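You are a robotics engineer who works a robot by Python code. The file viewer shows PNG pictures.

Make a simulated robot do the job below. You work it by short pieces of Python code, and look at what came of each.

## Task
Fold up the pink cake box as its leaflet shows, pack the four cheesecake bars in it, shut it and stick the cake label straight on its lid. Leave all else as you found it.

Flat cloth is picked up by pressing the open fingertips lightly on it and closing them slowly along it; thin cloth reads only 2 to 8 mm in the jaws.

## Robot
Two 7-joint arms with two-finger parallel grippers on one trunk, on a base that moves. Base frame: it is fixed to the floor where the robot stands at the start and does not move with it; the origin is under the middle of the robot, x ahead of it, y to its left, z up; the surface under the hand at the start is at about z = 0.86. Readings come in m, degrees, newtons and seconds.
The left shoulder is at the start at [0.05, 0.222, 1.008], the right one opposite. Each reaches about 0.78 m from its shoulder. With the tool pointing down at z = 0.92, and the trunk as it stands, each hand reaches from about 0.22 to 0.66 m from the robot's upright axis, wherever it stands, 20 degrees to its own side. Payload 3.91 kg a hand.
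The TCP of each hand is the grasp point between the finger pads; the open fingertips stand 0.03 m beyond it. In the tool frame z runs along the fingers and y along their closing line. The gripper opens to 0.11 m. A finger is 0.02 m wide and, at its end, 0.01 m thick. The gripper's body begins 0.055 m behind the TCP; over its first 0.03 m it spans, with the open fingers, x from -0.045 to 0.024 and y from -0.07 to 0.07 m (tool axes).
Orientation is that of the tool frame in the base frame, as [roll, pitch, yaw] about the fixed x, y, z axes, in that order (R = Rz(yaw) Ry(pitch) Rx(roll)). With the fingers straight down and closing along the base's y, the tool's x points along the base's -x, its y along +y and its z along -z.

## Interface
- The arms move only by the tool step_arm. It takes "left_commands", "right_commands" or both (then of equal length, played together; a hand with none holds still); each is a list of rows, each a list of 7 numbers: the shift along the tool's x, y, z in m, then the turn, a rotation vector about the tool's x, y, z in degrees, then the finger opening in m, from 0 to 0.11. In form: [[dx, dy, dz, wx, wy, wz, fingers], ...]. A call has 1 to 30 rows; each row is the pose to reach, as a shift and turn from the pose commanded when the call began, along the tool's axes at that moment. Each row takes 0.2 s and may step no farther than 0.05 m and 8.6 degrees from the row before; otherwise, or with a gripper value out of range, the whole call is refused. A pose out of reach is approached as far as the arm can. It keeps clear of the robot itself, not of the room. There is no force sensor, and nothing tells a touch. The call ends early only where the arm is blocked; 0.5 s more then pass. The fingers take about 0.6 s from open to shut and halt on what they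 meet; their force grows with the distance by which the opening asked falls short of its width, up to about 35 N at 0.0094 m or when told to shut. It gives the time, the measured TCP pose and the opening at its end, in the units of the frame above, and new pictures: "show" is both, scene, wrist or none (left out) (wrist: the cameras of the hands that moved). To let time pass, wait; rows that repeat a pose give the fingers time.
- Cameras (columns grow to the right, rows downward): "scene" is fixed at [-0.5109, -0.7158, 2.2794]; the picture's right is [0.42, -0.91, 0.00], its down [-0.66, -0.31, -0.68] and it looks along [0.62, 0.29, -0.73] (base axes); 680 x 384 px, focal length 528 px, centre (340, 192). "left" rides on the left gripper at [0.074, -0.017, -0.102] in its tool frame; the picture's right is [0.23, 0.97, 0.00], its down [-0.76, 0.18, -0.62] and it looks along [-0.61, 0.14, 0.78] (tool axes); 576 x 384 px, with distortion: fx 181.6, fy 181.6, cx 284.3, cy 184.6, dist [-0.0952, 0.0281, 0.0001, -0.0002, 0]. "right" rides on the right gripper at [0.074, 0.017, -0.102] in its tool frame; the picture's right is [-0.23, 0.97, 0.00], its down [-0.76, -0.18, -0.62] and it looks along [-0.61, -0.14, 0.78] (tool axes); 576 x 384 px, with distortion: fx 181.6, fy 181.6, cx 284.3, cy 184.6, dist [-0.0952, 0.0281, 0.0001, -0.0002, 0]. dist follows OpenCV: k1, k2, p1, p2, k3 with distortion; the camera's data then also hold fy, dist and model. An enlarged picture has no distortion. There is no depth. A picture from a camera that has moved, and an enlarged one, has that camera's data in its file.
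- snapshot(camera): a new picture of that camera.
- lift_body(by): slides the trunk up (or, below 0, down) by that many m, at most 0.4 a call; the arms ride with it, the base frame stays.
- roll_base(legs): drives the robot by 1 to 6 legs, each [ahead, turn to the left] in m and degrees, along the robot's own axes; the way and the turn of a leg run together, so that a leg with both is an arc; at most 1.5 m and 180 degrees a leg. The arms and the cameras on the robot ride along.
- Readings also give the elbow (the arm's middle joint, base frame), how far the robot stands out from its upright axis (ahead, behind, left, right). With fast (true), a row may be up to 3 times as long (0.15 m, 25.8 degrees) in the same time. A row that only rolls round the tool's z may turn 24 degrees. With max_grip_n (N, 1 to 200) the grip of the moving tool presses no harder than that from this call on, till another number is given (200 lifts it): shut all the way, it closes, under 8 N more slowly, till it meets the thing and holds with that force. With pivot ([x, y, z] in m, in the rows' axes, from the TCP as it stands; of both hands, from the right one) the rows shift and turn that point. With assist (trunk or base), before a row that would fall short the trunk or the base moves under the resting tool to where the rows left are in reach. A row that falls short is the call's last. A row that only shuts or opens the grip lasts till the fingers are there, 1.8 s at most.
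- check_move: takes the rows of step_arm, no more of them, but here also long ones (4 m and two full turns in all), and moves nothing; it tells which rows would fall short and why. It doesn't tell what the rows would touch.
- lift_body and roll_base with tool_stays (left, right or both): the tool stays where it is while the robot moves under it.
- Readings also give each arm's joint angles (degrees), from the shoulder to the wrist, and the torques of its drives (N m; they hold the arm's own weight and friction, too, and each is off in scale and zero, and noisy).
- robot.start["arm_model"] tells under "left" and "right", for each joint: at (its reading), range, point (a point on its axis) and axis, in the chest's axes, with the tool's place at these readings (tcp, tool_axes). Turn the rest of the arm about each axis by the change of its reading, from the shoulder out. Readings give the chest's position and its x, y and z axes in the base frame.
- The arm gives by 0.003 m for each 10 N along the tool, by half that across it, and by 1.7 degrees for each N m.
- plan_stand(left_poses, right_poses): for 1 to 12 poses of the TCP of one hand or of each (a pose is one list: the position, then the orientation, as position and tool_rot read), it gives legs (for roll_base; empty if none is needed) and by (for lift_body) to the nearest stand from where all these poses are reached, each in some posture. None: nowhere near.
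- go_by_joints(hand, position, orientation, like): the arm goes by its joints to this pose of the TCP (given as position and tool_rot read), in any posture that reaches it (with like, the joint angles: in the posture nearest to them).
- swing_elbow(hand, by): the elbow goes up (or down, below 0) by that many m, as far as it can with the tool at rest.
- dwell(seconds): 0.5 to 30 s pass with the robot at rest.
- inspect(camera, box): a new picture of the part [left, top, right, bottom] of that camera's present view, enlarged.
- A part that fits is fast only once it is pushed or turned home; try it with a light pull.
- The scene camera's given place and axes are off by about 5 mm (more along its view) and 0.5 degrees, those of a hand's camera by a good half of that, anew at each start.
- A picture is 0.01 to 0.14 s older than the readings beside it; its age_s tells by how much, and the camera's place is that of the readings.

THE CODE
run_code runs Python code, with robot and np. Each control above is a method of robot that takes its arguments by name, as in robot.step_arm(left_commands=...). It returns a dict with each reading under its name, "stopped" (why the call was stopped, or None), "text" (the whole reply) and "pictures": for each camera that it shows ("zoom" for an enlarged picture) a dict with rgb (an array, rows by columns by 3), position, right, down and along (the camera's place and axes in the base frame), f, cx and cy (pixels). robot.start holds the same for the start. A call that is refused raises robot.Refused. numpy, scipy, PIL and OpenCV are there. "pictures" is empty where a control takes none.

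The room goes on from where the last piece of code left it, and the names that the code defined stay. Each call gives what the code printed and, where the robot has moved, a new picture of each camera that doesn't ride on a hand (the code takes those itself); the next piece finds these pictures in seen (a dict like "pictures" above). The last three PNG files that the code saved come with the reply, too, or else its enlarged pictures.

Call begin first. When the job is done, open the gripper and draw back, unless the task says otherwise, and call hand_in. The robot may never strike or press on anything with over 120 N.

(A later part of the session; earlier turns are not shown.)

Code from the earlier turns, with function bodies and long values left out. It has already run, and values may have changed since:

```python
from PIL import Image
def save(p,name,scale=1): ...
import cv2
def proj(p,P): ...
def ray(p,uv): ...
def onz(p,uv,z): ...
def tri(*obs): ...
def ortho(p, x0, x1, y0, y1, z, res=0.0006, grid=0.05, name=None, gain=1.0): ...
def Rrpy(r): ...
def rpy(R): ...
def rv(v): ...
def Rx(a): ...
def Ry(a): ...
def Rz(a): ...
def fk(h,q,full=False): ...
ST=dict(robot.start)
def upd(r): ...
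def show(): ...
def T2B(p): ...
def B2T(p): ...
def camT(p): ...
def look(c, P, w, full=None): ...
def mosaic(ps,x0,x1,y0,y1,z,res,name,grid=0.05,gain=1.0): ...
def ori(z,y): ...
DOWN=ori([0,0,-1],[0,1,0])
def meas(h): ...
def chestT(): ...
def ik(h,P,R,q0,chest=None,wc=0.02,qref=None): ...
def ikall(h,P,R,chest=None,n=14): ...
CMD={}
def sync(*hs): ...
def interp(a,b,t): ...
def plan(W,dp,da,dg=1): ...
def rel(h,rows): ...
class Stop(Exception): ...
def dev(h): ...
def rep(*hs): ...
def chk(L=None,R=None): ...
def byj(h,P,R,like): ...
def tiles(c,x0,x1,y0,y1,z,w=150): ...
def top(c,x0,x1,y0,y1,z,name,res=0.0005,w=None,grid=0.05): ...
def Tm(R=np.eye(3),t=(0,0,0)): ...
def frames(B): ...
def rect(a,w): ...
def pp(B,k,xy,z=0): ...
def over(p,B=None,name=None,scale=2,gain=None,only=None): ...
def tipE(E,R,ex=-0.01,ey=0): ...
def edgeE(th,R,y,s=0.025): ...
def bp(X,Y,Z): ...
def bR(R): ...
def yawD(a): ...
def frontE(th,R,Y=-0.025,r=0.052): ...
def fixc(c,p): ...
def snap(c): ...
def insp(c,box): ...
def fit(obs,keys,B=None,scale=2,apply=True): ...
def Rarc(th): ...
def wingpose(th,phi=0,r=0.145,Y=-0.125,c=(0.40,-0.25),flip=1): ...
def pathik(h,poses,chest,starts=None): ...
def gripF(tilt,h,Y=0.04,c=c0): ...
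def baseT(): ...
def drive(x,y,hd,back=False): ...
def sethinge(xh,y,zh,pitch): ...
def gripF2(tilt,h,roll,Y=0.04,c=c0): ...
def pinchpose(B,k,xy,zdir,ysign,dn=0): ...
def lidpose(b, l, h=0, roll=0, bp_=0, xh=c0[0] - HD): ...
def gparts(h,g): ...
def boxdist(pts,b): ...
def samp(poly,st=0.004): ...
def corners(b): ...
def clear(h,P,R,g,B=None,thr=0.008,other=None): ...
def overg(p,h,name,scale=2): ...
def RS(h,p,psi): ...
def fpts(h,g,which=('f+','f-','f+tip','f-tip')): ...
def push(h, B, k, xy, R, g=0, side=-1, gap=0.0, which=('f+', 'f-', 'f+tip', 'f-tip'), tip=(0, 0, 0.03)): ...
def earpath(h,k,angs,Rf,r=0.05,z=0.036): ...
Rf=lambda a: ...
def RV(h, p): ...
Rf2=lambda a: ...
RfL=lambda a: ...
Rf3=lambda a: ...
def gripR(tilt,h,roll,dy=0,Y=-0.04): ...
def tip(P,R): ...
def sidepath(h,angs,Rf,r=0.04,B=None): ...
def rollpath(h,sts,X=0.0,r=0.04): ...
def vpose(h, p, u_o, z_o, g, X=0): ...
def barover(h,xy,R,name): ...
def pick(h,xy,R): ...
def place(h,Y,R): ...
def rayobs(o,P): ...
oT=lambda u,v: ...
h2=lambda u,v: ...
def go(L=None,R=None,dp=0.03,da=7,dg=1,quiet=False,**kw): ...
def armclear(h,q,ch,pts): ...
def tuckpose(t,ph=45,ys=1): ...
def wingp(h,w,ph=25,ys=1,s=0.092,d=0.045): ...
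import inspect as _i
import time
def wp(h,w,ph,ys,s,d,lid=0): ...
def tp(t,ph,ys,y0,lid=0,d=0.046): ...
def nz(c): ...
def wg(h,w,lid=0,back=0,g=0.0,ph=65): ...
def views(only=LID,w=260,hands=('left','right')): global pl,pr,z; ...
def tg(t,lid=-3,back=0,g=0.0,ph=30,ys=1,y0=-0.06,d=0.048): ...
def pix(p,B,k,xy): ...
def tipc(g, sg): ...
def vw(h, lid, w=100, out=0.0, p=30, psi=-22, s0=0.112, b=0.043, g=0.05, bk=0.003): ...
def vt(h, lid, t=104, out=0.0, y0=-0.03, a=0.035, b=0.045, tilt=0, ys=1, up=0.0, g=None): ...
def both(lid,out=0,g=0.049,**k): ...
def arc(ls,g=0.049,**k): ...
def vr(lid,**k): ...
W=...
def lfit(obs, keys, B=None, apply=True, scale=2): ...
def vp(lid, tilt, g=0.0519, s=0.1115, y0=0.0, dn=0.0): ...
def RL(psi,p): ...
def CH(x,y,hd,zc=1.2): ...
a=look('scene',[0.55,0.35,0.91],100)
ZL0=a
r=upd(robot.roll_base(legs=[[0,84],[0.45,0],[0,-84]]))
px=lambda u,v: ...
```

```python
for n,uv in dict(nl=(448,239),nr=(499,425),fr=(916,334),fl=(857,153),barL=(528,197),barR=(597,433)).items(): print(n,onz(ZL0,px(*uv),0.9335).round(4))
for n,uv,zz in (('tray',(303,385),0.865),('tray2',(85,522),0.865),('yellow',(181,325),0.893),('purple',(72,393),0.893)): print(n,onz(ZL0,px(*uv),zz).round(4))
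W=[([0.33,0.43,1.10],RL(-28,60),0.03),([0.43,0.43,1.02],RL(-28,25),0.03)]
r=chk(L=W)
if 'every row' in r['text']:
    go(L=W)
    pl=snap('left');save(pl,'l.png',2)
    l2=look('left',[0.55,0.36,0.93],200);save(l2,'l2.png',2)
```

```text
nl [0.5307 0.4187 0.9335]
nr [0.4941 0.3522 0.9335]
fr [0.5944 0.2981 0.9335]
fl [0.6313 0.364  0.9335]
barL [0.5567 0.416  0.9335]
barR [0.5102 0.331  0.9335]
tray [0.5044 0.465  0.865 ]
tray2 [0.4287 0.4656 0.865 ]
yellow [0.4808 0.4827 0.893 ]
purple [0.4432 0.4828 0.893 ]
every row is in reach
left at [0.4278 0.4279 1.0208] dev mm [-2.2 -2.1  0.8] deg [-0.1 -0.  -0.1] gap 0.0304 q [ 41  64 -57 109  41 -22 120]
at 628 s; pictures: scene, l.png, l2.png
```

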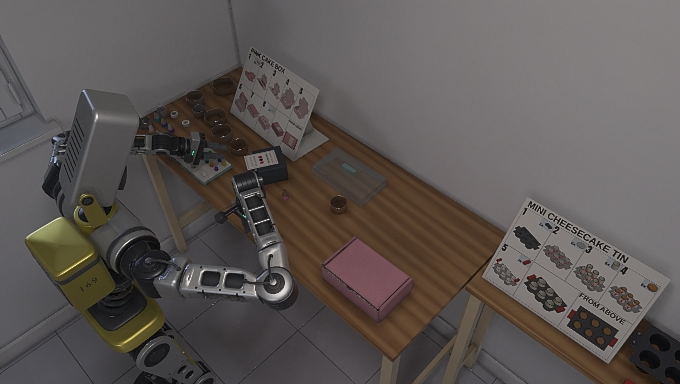

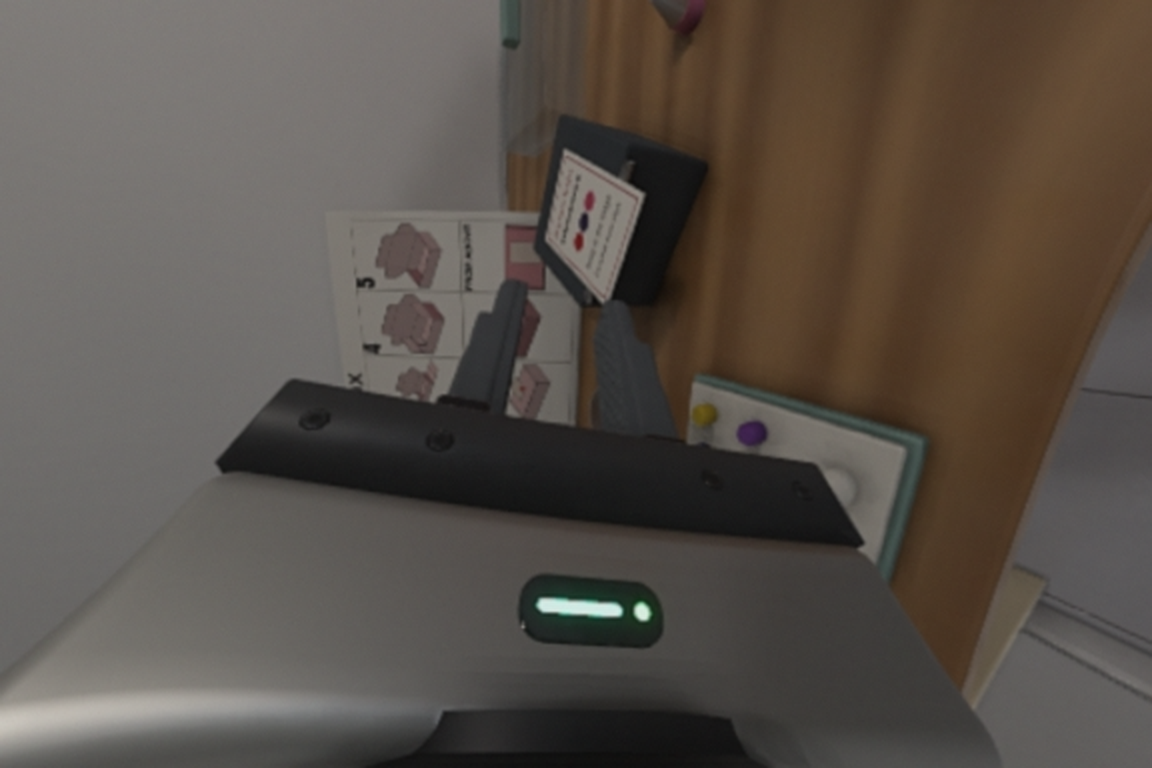

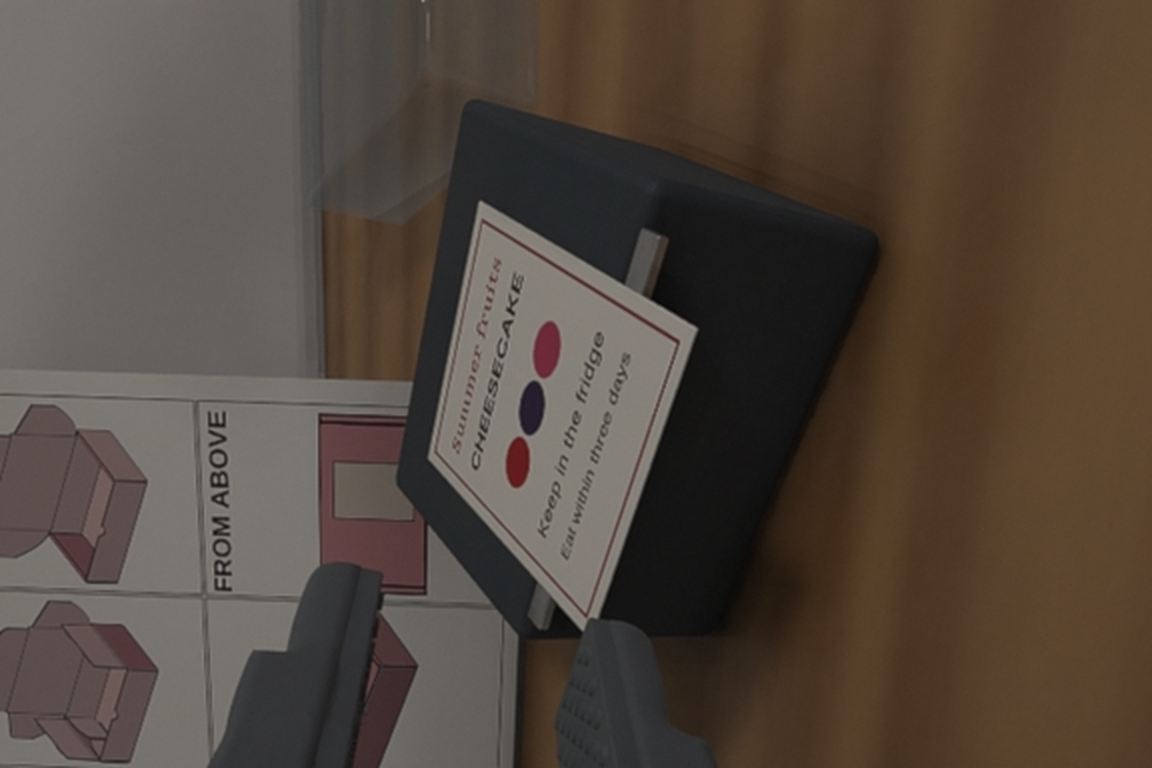

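```python
sync()
for n,a,b in (('nr',(499,425),(697,327)),('fr',(916,334),(480,201)),('fl',(857,153),(428,459)),('barR',(597,433),(660,235))):
    print(n,tri((ZL0,px(*a)),(l2,px(*b))),onz(l2,px(*b),0.9335).round(4))
print('tray',onz(pl,px(697,376),0.868).round(3),onz(pl,px(928,438),0.868).round(3),tri((ZL0,px(181,322)),(pl,px(704,412))),tri((ZL0,px(72,390)),(pl,px(751,431))))
go(L=[([0.47,0.40,1.10],RL(-10,25),0.03)])
l3=look('left',[0.72,0.36,0.93],70);save(l3,'l3.png',2)
l4=look('left',[0.55,0.36,0.93],170);save(l4,'l4.png',2)
```

```text
nr (array([0.4941, 0.3522, 0.9334]), [0.0001, 0.0001]) [0.4938 0.3523 0.9335]
fr (array([0.5945, 0.2982, 0.9336]), [0.0001, 0.0001]) [0.5949 0.2981 0.9335]
fl (array([0.6322, 0.3652, 0.933 ]), [0.0006, 0.0006]) [0.6324 0.3656 0.9335]
barR (array([0.5096, 0.3305, 0.9333]), [0.0007, 0.0007]) [0.5082 0.3306 0.9335]
tray [0.504 0.47  0.868] [0.365 0.468 0.868] (array([0.4849, 0.4916, 0.8819]), [0.0026, 0.0026]) (array([0.446 , 0.4909, 0.8834]), [0.0026, 0.0026])
left at [0.4718 0.4005 1.0977] dev mm [ 1.8  0.5 -2.3] deg [-0.3  0.1  0. ] gap 0.0304 q [ 49  49 -49 111  24 -56 137]
at 630 s; pictures: scene, l3.png, l4.png
```

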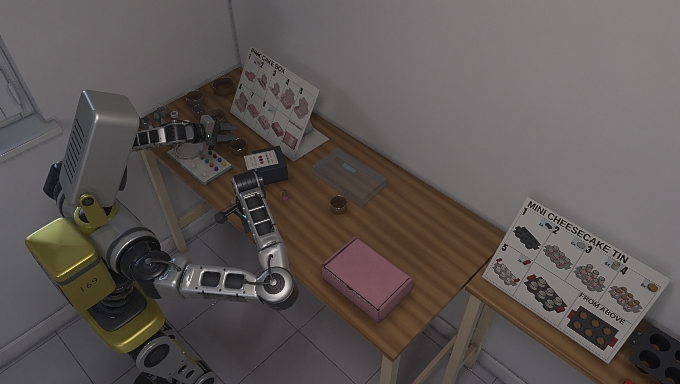

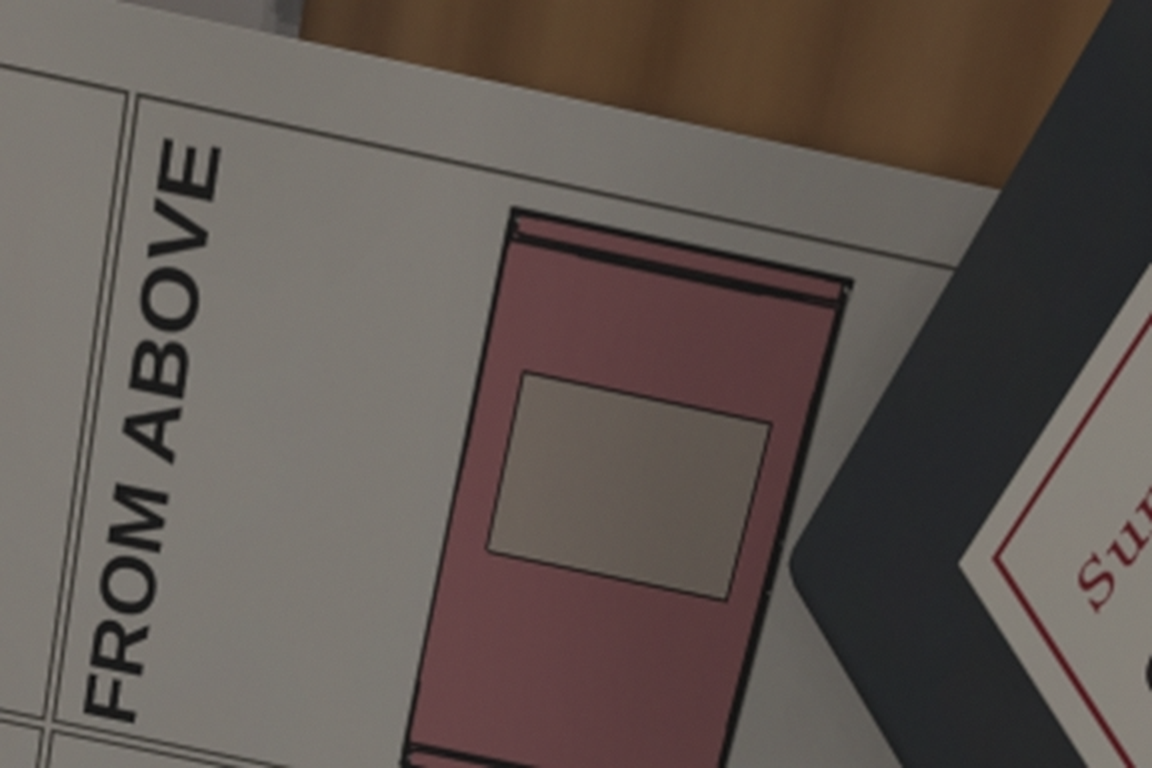

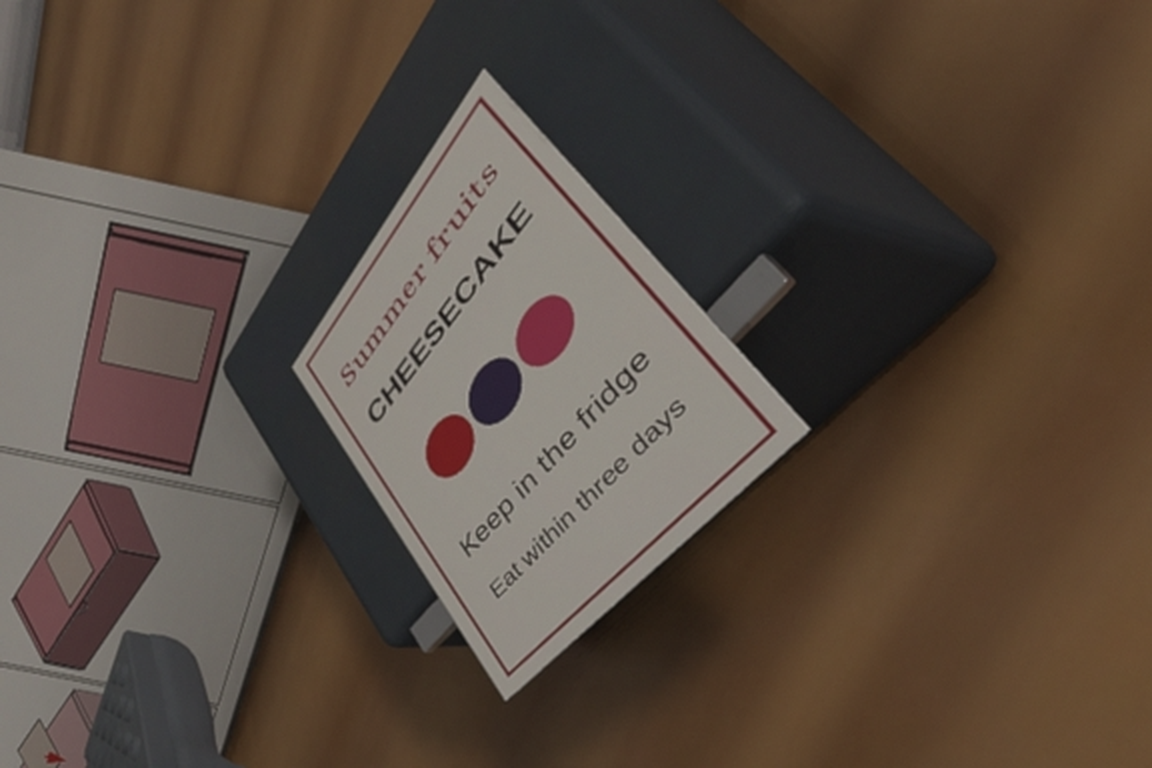

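```python
H=cv2.getPerspectiveTransform(np.float32([(110,223),(249,251),(191,475),(65,449)]),np.float32([(0.0765,-0.1185),(-0.0765,-0.1185),(-0.0765,0.1185),(0.0765,0.1185)]))
q=cv2.perspectiveTransform(np.float32([[(114,290),(215,310),(198,382),(100,362)]]),H)[0];print(q.round(4),q.mean(0).round(4))
LC={}
for n,a,b in (('nr',(499,425),(811,428)),('fr',(916,334),(485,68)),('fl',(857,153),(292,366)),('nl',(448,239),(506,701)),('barR',(597,433),(787,281)),('barL',(528,197),(425,647))):
    X,e=tri((ZL0,px(*a)),(l4,px(*b)));LC[n]=X;print(n,X.round(4),e)
ax=(LC['fr']+LC['fl']-LC['nr']-LC['nl'])/2;LL=np.linalg.norm(ax);ax/=LL;psiL=np.degrees(np.arctan2(ax[1],ax[0]))
NE=(LC['nr']+LC['nl'])/2
print(LL,psiL,NE,'overhang',(LC['barR']-NE)@ax,(LC['barL']-NE)@ax,'width',np.linalg.norm(LC['nr']-LC['nl']))
```

```text
[[ 0.0576 -0.0563]
 [-0.0564 -0.0568]
 [-0.0576  0.018 ]
 [ 0.0566  0.0181]] [ 0.     -0.0193]
nr [0.4943 0.3532 0.9321] [0.0005, 0.0005]
fr [0.5947 0.2984 0.933 ] [0.0001, 0.0001]
fl [0.6328 0.3659 0.9318] [0.0004, 0.0004]
nl [0.533  0.4225 0.9292] [0.0002, 0.0002]
barR [0.5099 0.3314 0.9325] [0.0007, 0.0007]
barL [0.559  0.4192 0.9303] [0.0003, 0.0003]
0.11453642079388639 -29.11827651225149 [0.5137 0.3879 0.9306] overhang 0.02420176575400259 0.02435356536014824 width 0.07946213782851547
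at 630 s; pictures: none, as the robot has not moved
```

```python
psiL=-28.6;ax=np.array([np.cos(np.radians(psiL)),np.sin(np.radians(psiL)),0]);lf=np.array([-ax[1],ax[0],0]);NE=np.array([0.5124,0.3855,0.9330])
Rg=RL(psiL,4)
Pg=NE+0.010*ax-0.022*Rg[:,2]     # label 18 mm deep between the tips
pre=Pg-0.032*ax-0.02*lf
W=[(pre+[0,-0.01,0.10],RL(psiL,15),0.026),(pre+[0,0,0.04],Rg,0.026),(pre,Rg,0.026)]
r=chk(L=W+[(Pg-0.025*ax,Rg),(Pg,Rg),(Pg-0.05*ax+[0,0,0.06],Rg)])
if 'every row' in r['text']:
    go(L=W[:2]);print({k:np.round(v,3) for k,v in ST.items() if 'elbow' in k})
    z=look('scene',[0.42,0.43,0.93],170);over(z,name='z.png',only=[],gain=1.8)
    pl=snap('left');over(pl,name='l.png',only=[],gain=1.6)
```

```text
every row is in reach
left at [0.4676 0.3893 0.9735] dev mm [ 3.3  0.3 -1. ] deg [0.1 0.  0.2] gap 0.0263 q [ 21  41 -38  91  11   1 124]
{'left_elbow': array([0.231, 0.559, 1.023]), 'right_elbow': array([ 0.025, -0.302,  1.248])}
at 632 s; pictures: scene, z.png, l.png
```

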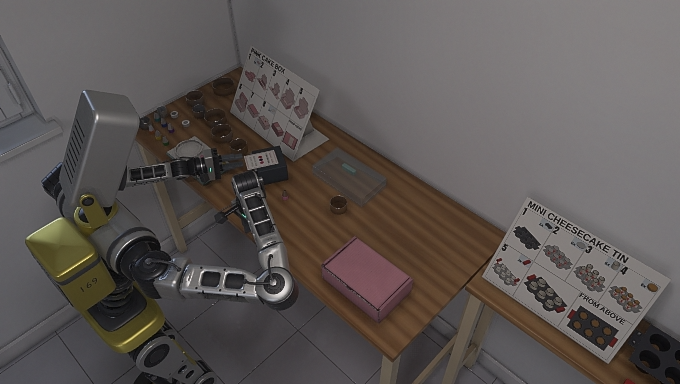

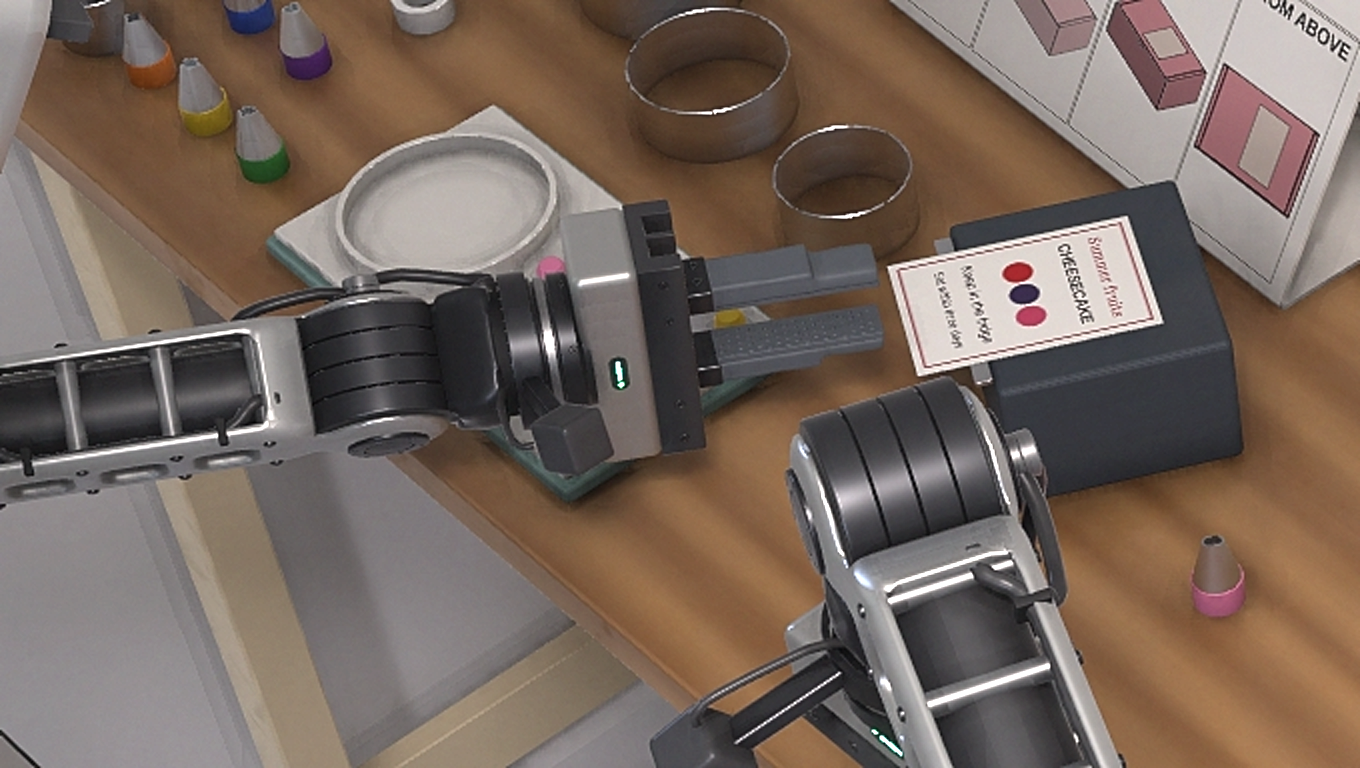

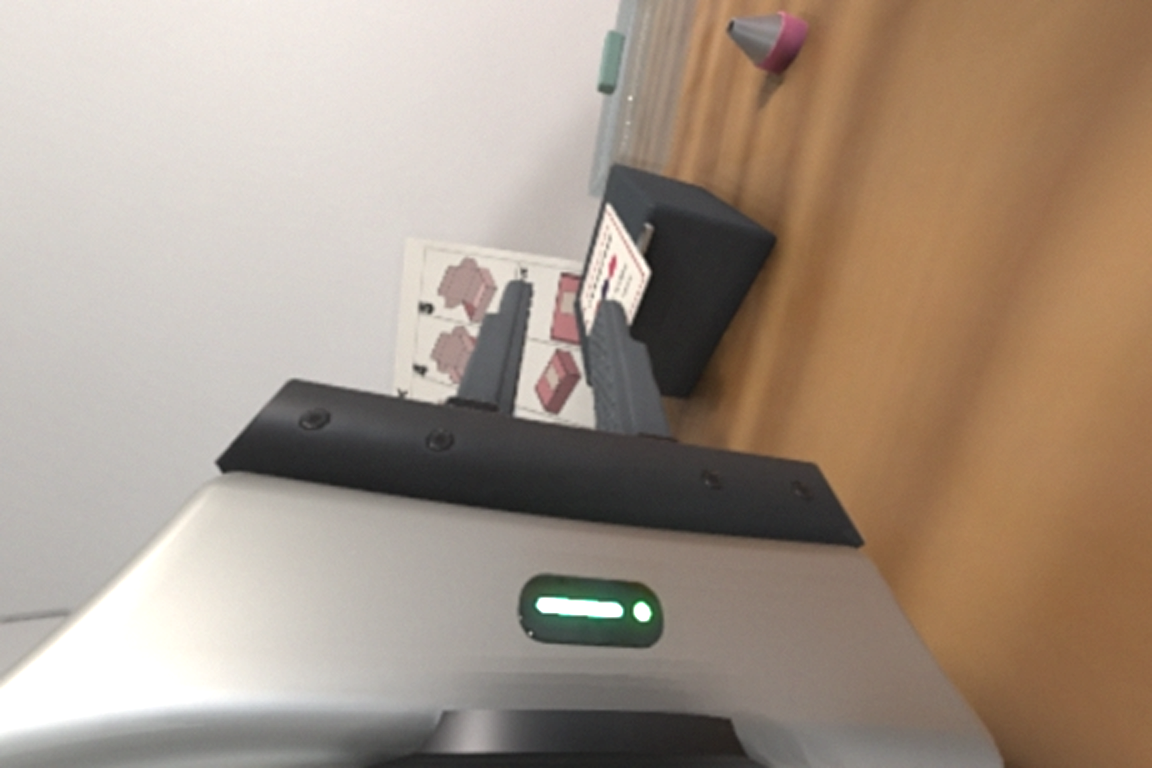

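```python
sync('left')
go(L=[(pre,Rg,0.026),(Pg-0.026*ax-0.008*lf,Rg,0.026)],dp=0.012)
def lab_over(p,name,C,gain=1.6,extra=()):
    im=np.clip(cv2.resize(p['rgb'],None,fx=2,fy=2,interpolation=cv2.INTER_CUBIC)*gain,0,255).astype(np.uint8)
    for c in list(C)+list(extra):
        u=(proj(p,c)+.5)*2-.5;cv2.circle(im,(int(round(u[0])),int(round(u[1]))),4,(0,255,255),1)
    Image.fromarray(im).save(name)
C=[NE-0.038*lf,NE+0.038*lf,NE+0.114*ax-0.038*lf,NE+0.114*ax+0.038*lf]
P,R=meas('left');T=[P+R@[x,y,0.03] for x in(-.0105,.0105) for y in(-.013,.013)]
l5=look('left',NE,130);lab_over(l5,'l.png',C,extra=T)
z=look('scene',[0.48,0.40,0.93],110);lab_over(z,'z.png',C,1.8,extra=T)
```

```text
left at [0.4736 0.397  0.9343] dev mm [-1.6  0.4 -0.2] deg [0.  0.1 0.1] gap 0.0263 q [ 22  38 -40  82  10   8 123]
at 634 s; pictures: scene, l.png, z.png
```

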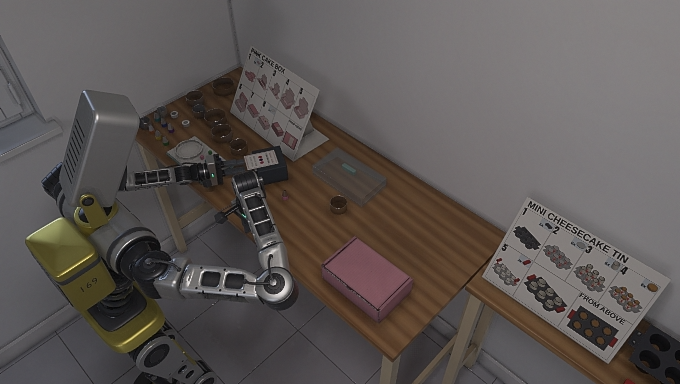

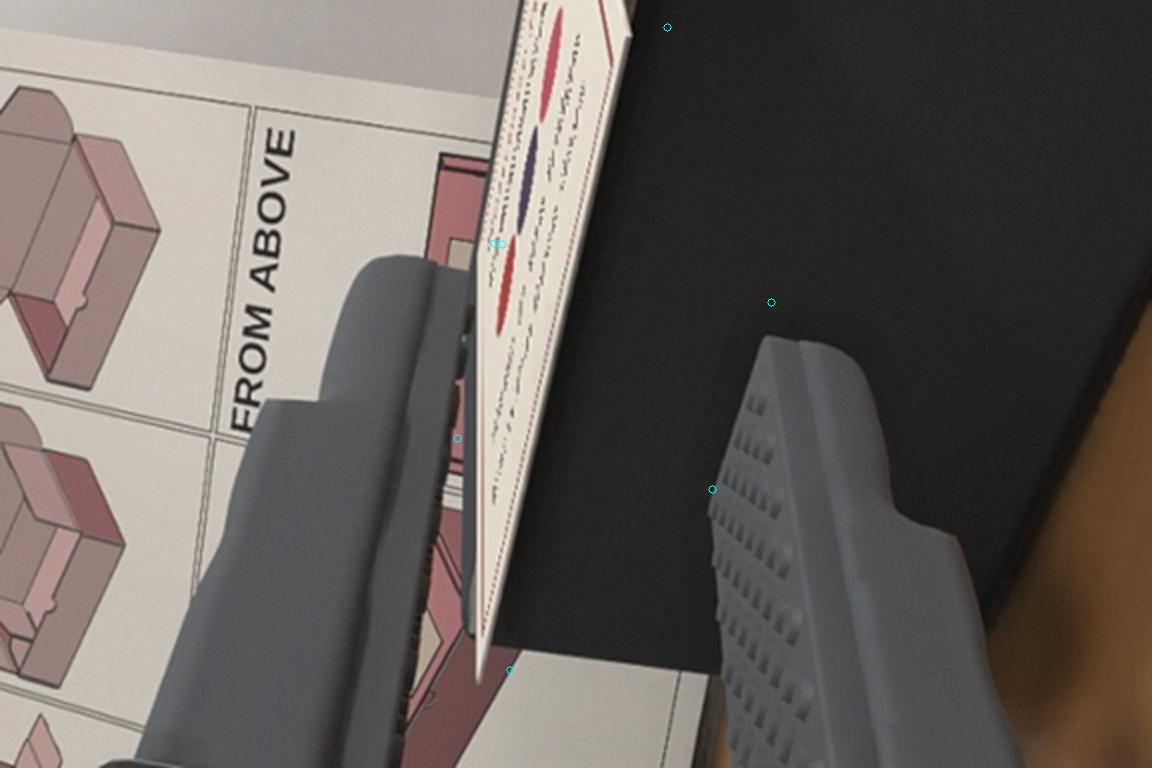

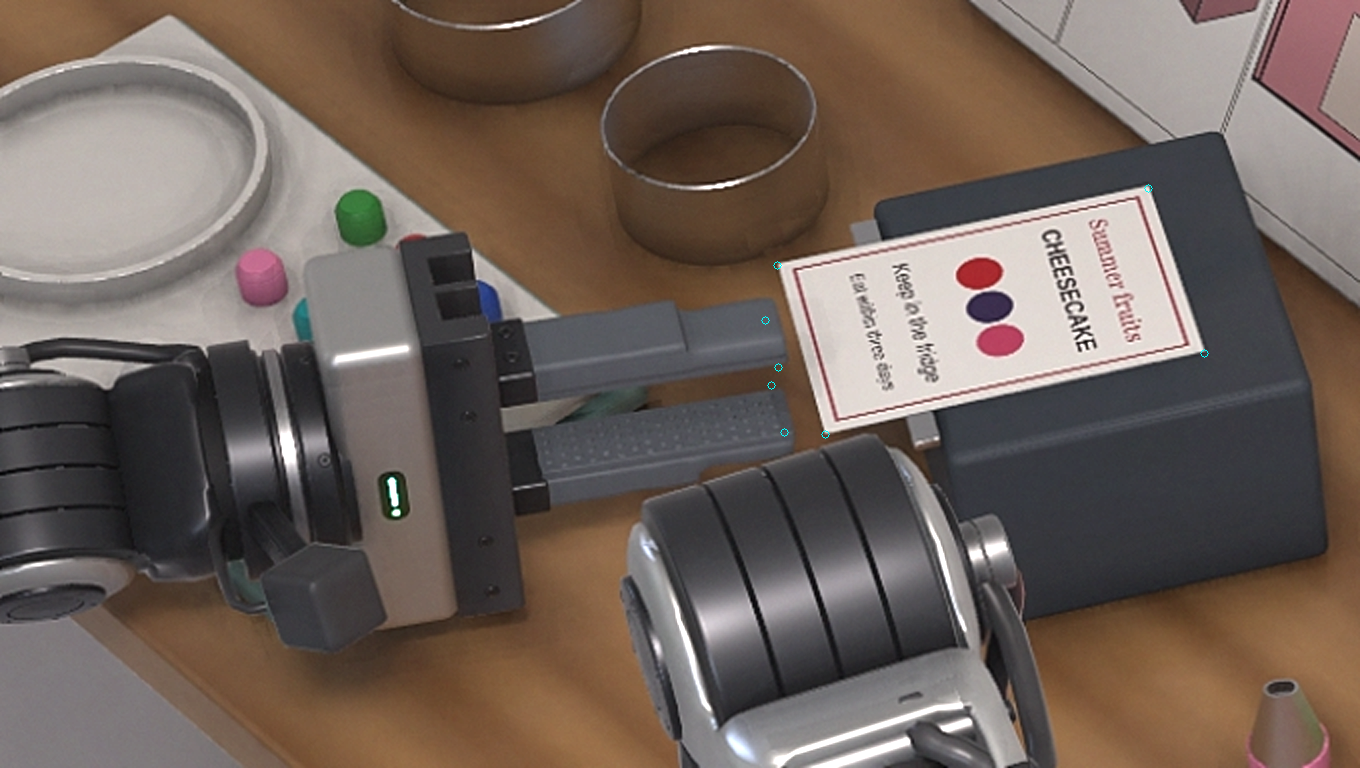

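```python
Rg=RL(psiL,2)
Pg=NE+[0,0,0.0018]+0.0105*ax-0.022*Rg[:,2]
go(L=[(Pg-0.022*ax-0.005*lf,Rg,0.02),(Pg,Rg,0.02)],dp=0.006)
l5=look('left',NE,130);lab_over(l5,'l0.png',C)
go(L=[(None,None,0.0)],dg=0.004,max_grip_n=25)
l5=look('left',NE,130);lab_over(l5,'l.png',C)
z=look('scene',[0.50,0.39,0.93],110);lab_over(z,'z.png',C,1.8)
```

```text
left at [0.5004 0.3929 0.9346] dev mm [-2.   1.9 -1. ] deg [0.1 0.2 0.1] gap 0.0203 q [ 27  35 -43  74  10  12 123]
left at [0.5007 0.3928 0.9362] dev mm [-1.6  1.8  0.6] deg [-0.2 -0.1  0.1] gap 0.0001 q [ 27  34 -42  74  10  12 123]
at 637 s; pictures: scene, l0.png, l.png, z.png
```

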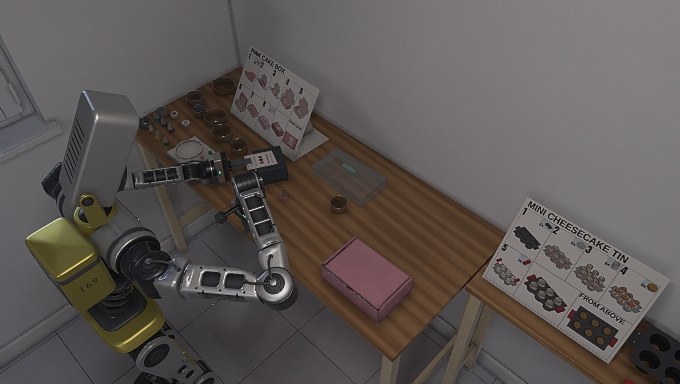

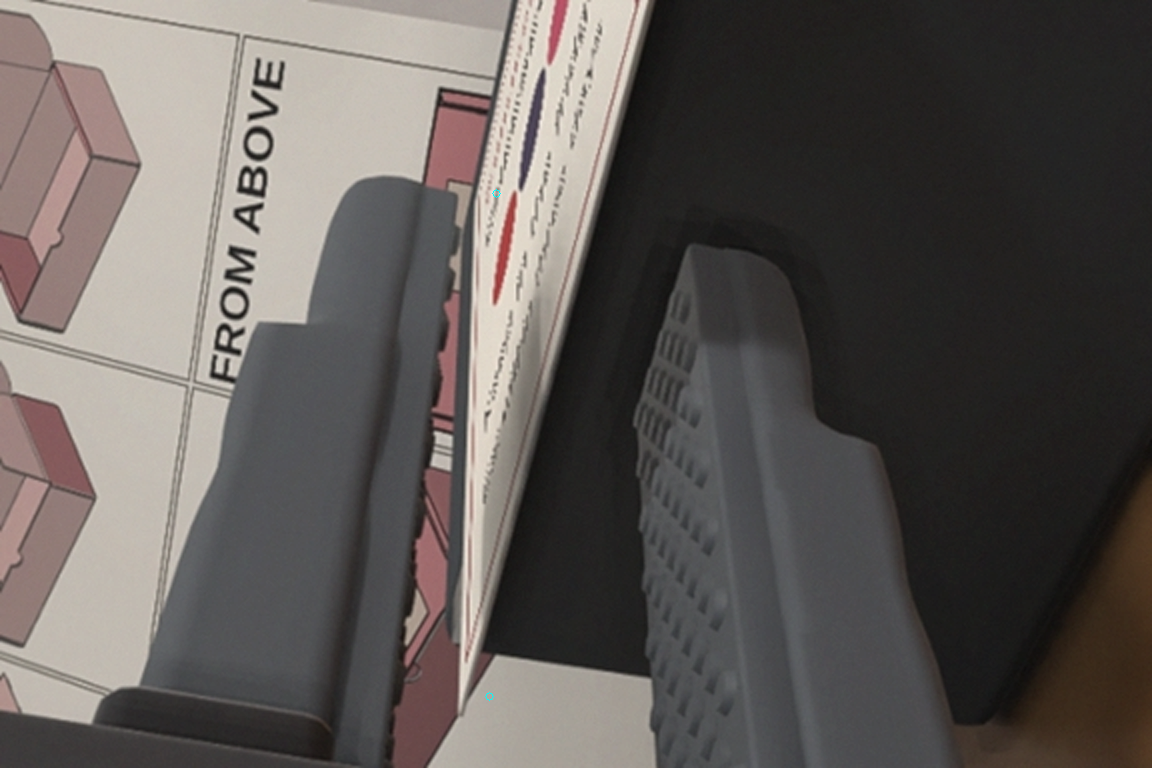

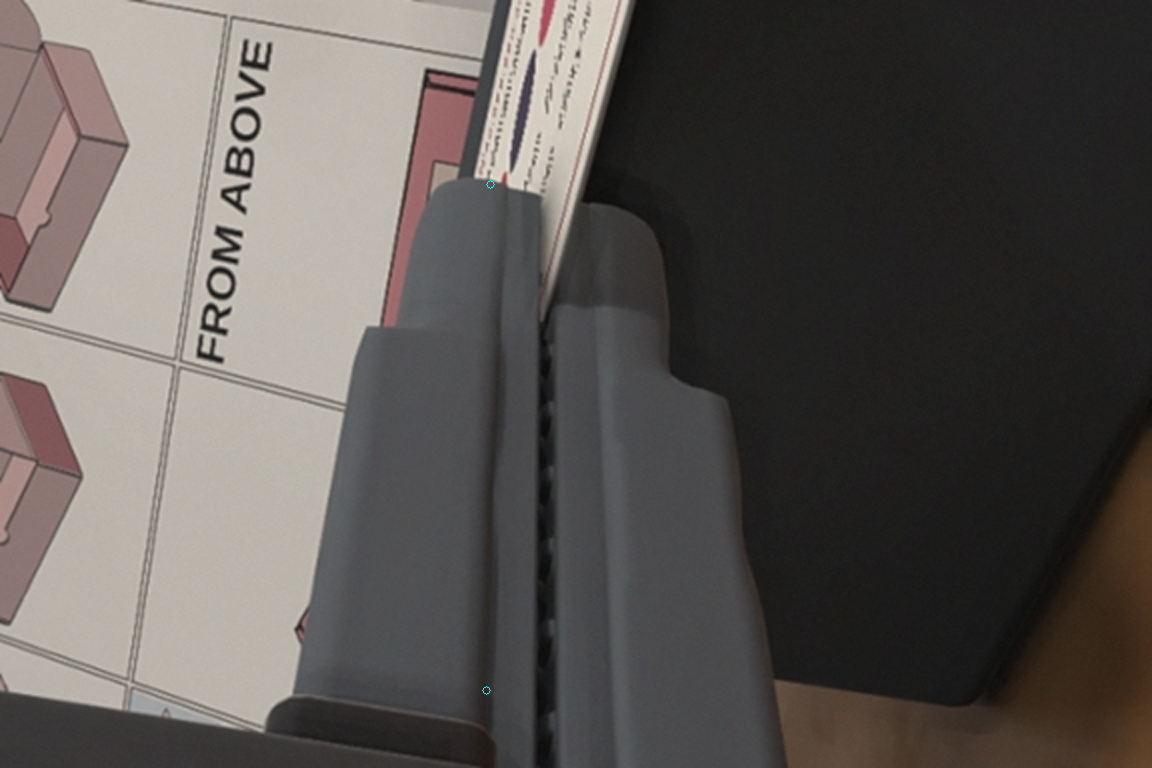

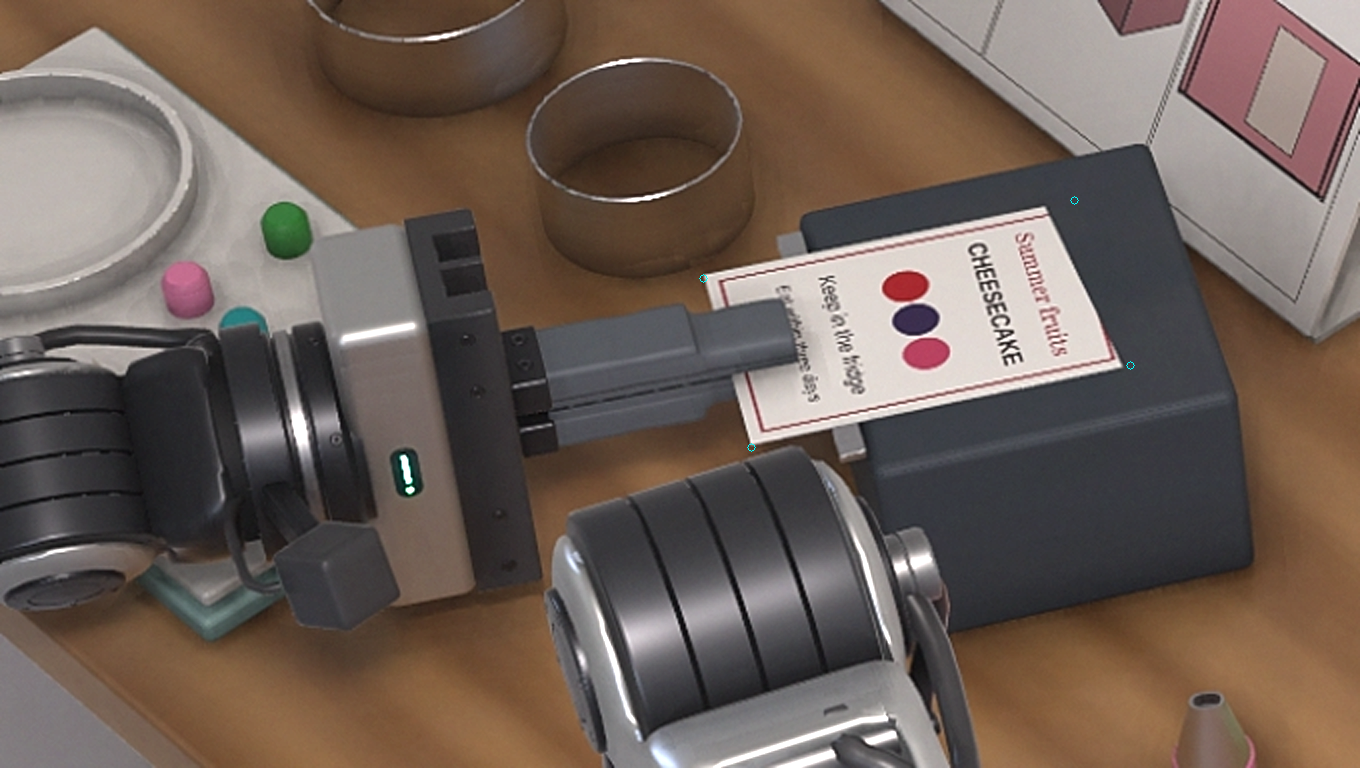

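```python
R0=RL(psiL,0)
go(L=[(Pg+[0,0,0.002]-0.002*ax,R0),(Pg+[0,0,0.008]-0.006*ax,R0),(Pg+[0,0,0.025]-0.012*ax,R0)],dp=0.003,da=1)
z=look('scene',[0.50,0.39,0.93],110);lab_over(z,'z.png',C,1.8)
pl=snap('left');over(pl,name='l.png',only=[],gain=1.6)
```

```text
left at [0.4901 0.398  0.9612] dev mm [-1.7  1.3  0.6] deg [-0.1 -0.   0.3] gap 0.0001 q [ 24  37 -39  80   8  11 126]
at 640 s; pictures: scene, z.png, l.png
```

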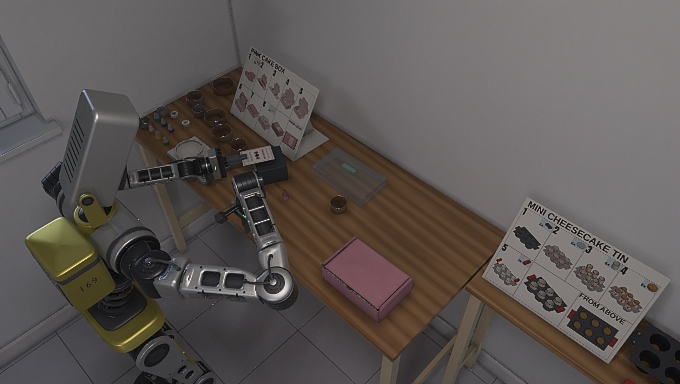

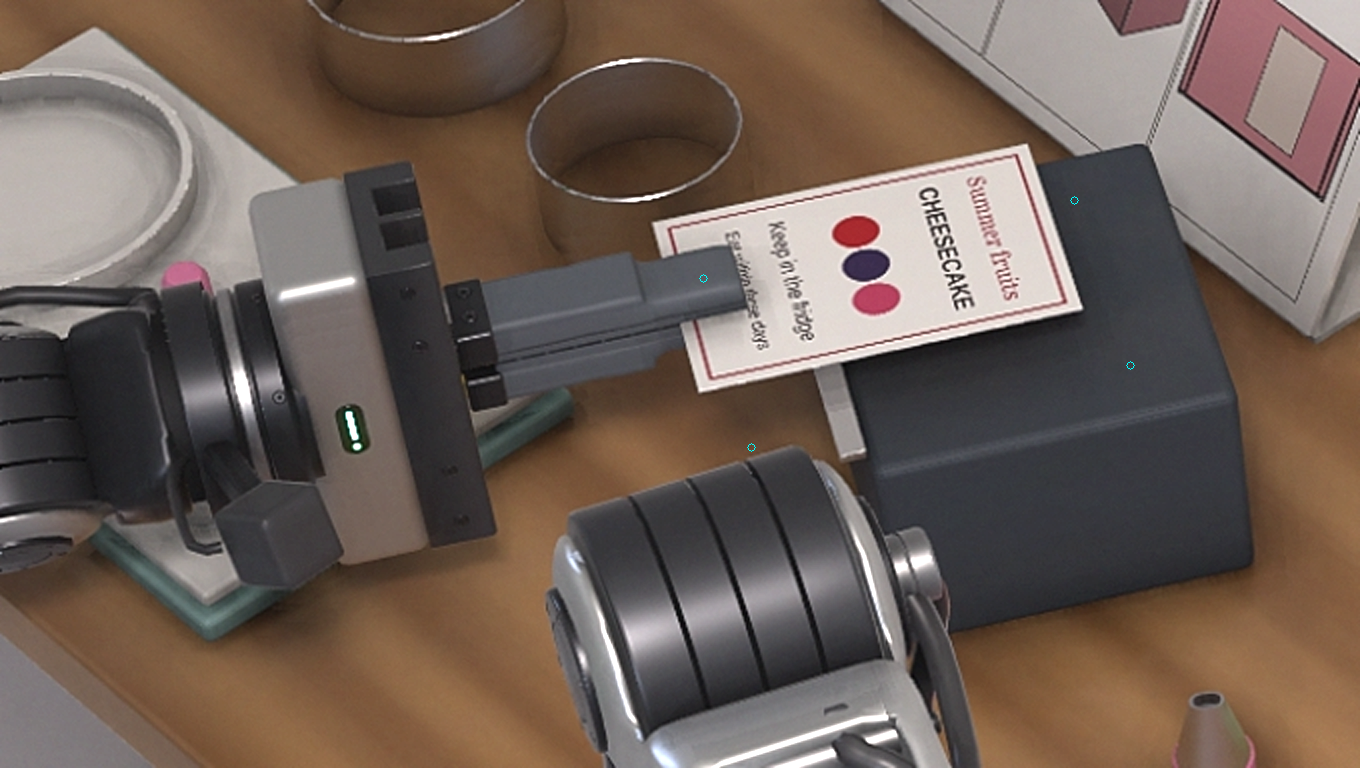

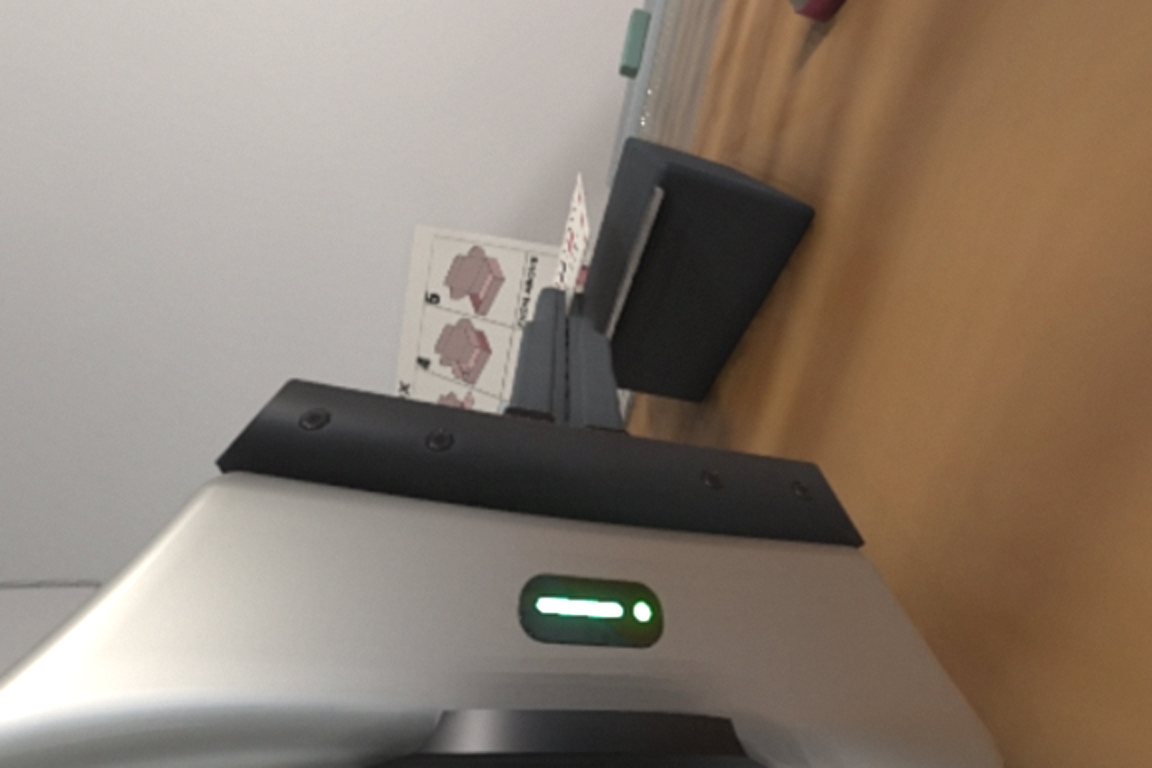

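```python
go(L=[(Pg+[0,0,0.07]-0.03*ax,R0),([0.45,0.40,1.05],RL(psiL,5))],dp=0.015)
qL=np.array(ST['left_joint angles'],float);print(chestT()[0])
def Rpress(tilt,az):
    # fingers lean 'tilt' toward azimuth az; camera on the side it comes from
    return Rz(az)@Ry(-tilt)@DOWN
t0=time.time()
zc=chestT()[0][2]
for st in [(-0.04,-0.54,20),(-0.08,-0.48,15),(-0.10,-0.45,15),(-0.08,-0.52,25),(-0.06,-0.5,10),(-0.10,-0.40,10),(-0.03,-0.58,30)]:
    c2=CH(*st,zc)
    # carry pose moves with the base
    M=Rz(st[2]-baseT()[2]);P1=np.array([st[0],st[1],0])+M@(CMD['left'][0]-[baseT()[0],baseT()[1],0]);R1=M@CMD['left'][1]
    tgt=(bp(-0.069,-0.019,0.097),RL(1,10),0)
    ps=[interp((P1,R1,0),tgt,u)[:2] for u in np.linspace(0,1,5)]+[(tgt[0]-[0.04,0,-0.005],tgt[1])]
    m,qs=pathik('left',ps,c2,starts=[(qL,99,None)])
    out=[]
    for tilt in (15,25):
        q,e,m2,el=ik('right',bp(0.04,-0.03,0.105),Rpress(tilt,45),np.array([82,24,-83,70,84,-80,60.]),c2);out.append((round(m2),round(e,3)))
    print(st,round(m),qs[-2].round(0),out)
print(time.time()-t0)
```

```text
left at [0.4499 0.4014 1.0494] dev mm [-0.1  1.4 -0.6] deg [-0.2  0.   0.1] gap 0.0001 q [ 25  52 -38 105  15  -9 130]
[-0.1038  0.191   1.2372]
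(-0.04, -0.54, 20) 27 [ -3.   8. -18. 109.   5. -24.  91.] [(12, np.float64(0.0)), (21, np.float64(0.0))]
(-0.08, -0.48, 15) 24 [ -1.   1. -20. 105. -14. -25. 104.] [(10, np.float64(0.0)), (22, np.float64(0.0))]
(-0.1, -0.45, 15) 20 [  3.  -3. -23. 100. -23. -25. 111.] [(15, np.float64(0.0)), (26, np.float64(0.0))]
(-0.08, -0.52, 25) 25 [  8.   2. -26.  97.  -2. -23.  97.] [(22, np.float64(0.0)), (31, np.float64(0.0))]
(-0.06, -0.5, 10) 24 [ -8.   3. -12. 113.  -8. -24.  99.] [(0, np.float64(0.02)), (9, np.float64(0.0))]
(-0.1, -0.4, 10) 17 [ -1.  -6. -25. 102. -38. -27. 121.] [(18, np.float64(0.0)), (28, np.float64(0.0))]
(-0.03, -0.58, 30) 34 [  7.  11. -25. 101.  18. -22.  85.] [(23, np.float64(0.0)), (30, np.float64(0.0))]
4.436195135116577
at 643 s; pictures: scene
```

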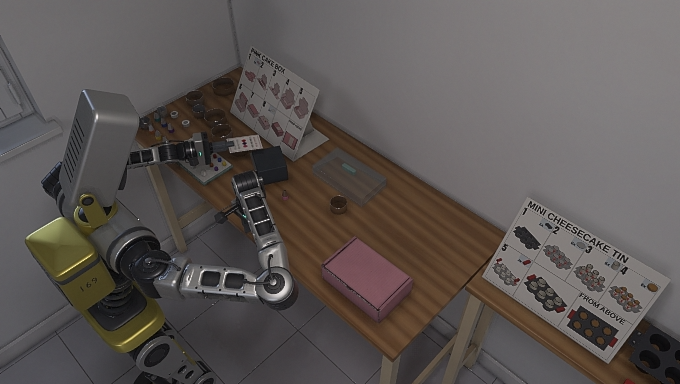

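```python
P,R=CMD['right']
Rv=ori([0,-0.35,-0.94],[-1,0,0]);Rv=Rv if Rv[1,0]>0 else ori([0,-0.35,-0.94],[1,0,0])
r=chk(R=[(P+[0.03,-0.08,0],yawD(-80))])
go(R=[(P+[0.03,-0.08,0],yawD(-80))])
pr=snap('right')
pts=[np.array([x,y,0]) for x in(-0.4,-0.1,0.2) for y in(-0.5,-0.8,-1.2)]
lab_over(pr,'r.png',pts,1.2)
go(R=[(P,R)])
```

```text
every row is in reach
right at [ 0.2714 -0.105   1.1312] dev mm [-0.1 -0.9  1.5] deg [-0.2  0.   0.3] gap 0.0601 q [  87   69  -70  117   97 -106  -31]
right at [ 0.2432 -0.0248  1.1288] dev mm [ 1.7 -0.7 -0.9] deg [-0.3 -0.   0.2] gap 0.0601 q [  88   59  -70  126  100 -106   68]
at 648 s; pictures: scene, r.png
```

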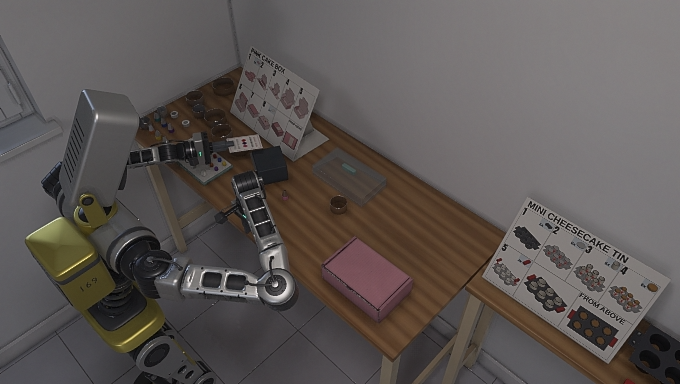

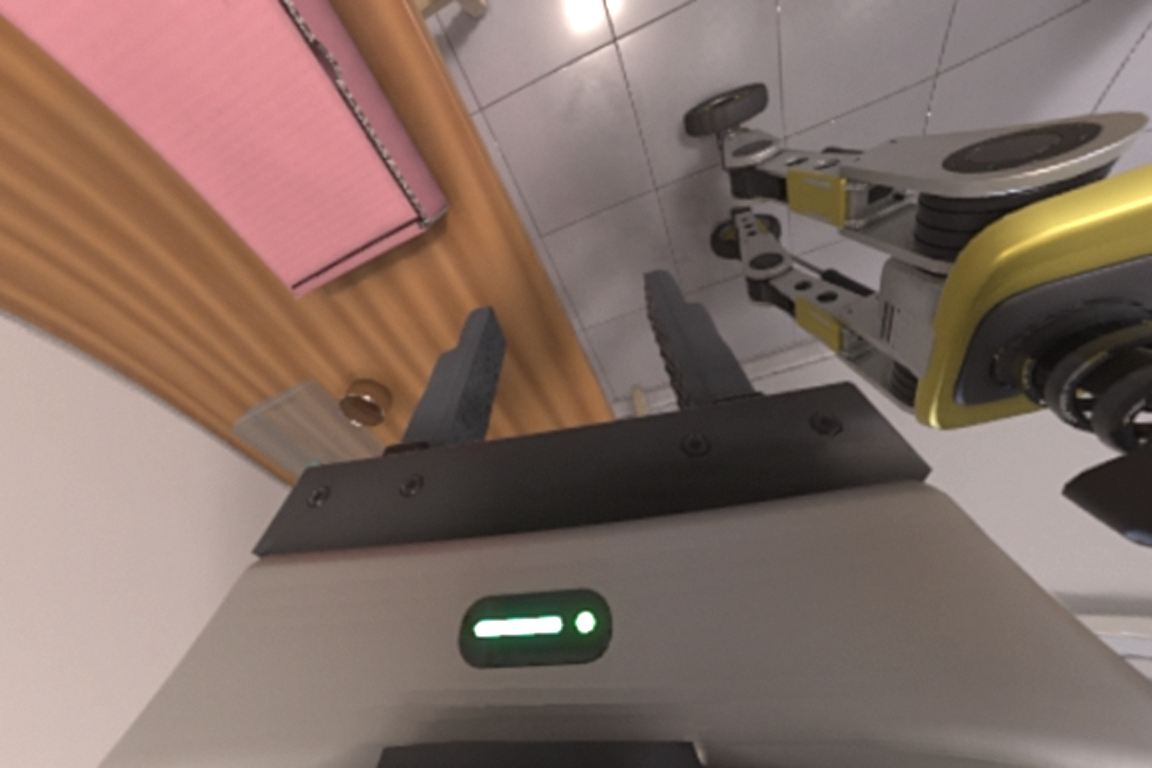

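```python
P,R=CMD['right']
r=chk(R=[(P+[0.03,-0.08,0],yawD(80))])
go(R=[(P+[0.03,-0.08,0],yawD(80))])
pr=snap('right')
lab_over(pr,'r.png',pts,1.2)
go(R=[(P,R)])
```

```text
every row is in reach
right at [ 0.2717 -0.1049  1.1289] dev mm [ 0.3 -0.8 -0.8] deg [ 0.1  0.1 -0.1] gap 0.0601 q [  87   70  -70  117   98 -106  129]
right at [ 0.2421 -0.0237  1.1287] dev mm [ 0.6  0.4 -1. ] deg [-0.   0.2  0.1] gap 0.0601 q [  85   58  -66  126  100 -108   69]
at 654 s; pictures: scene, r.png
```

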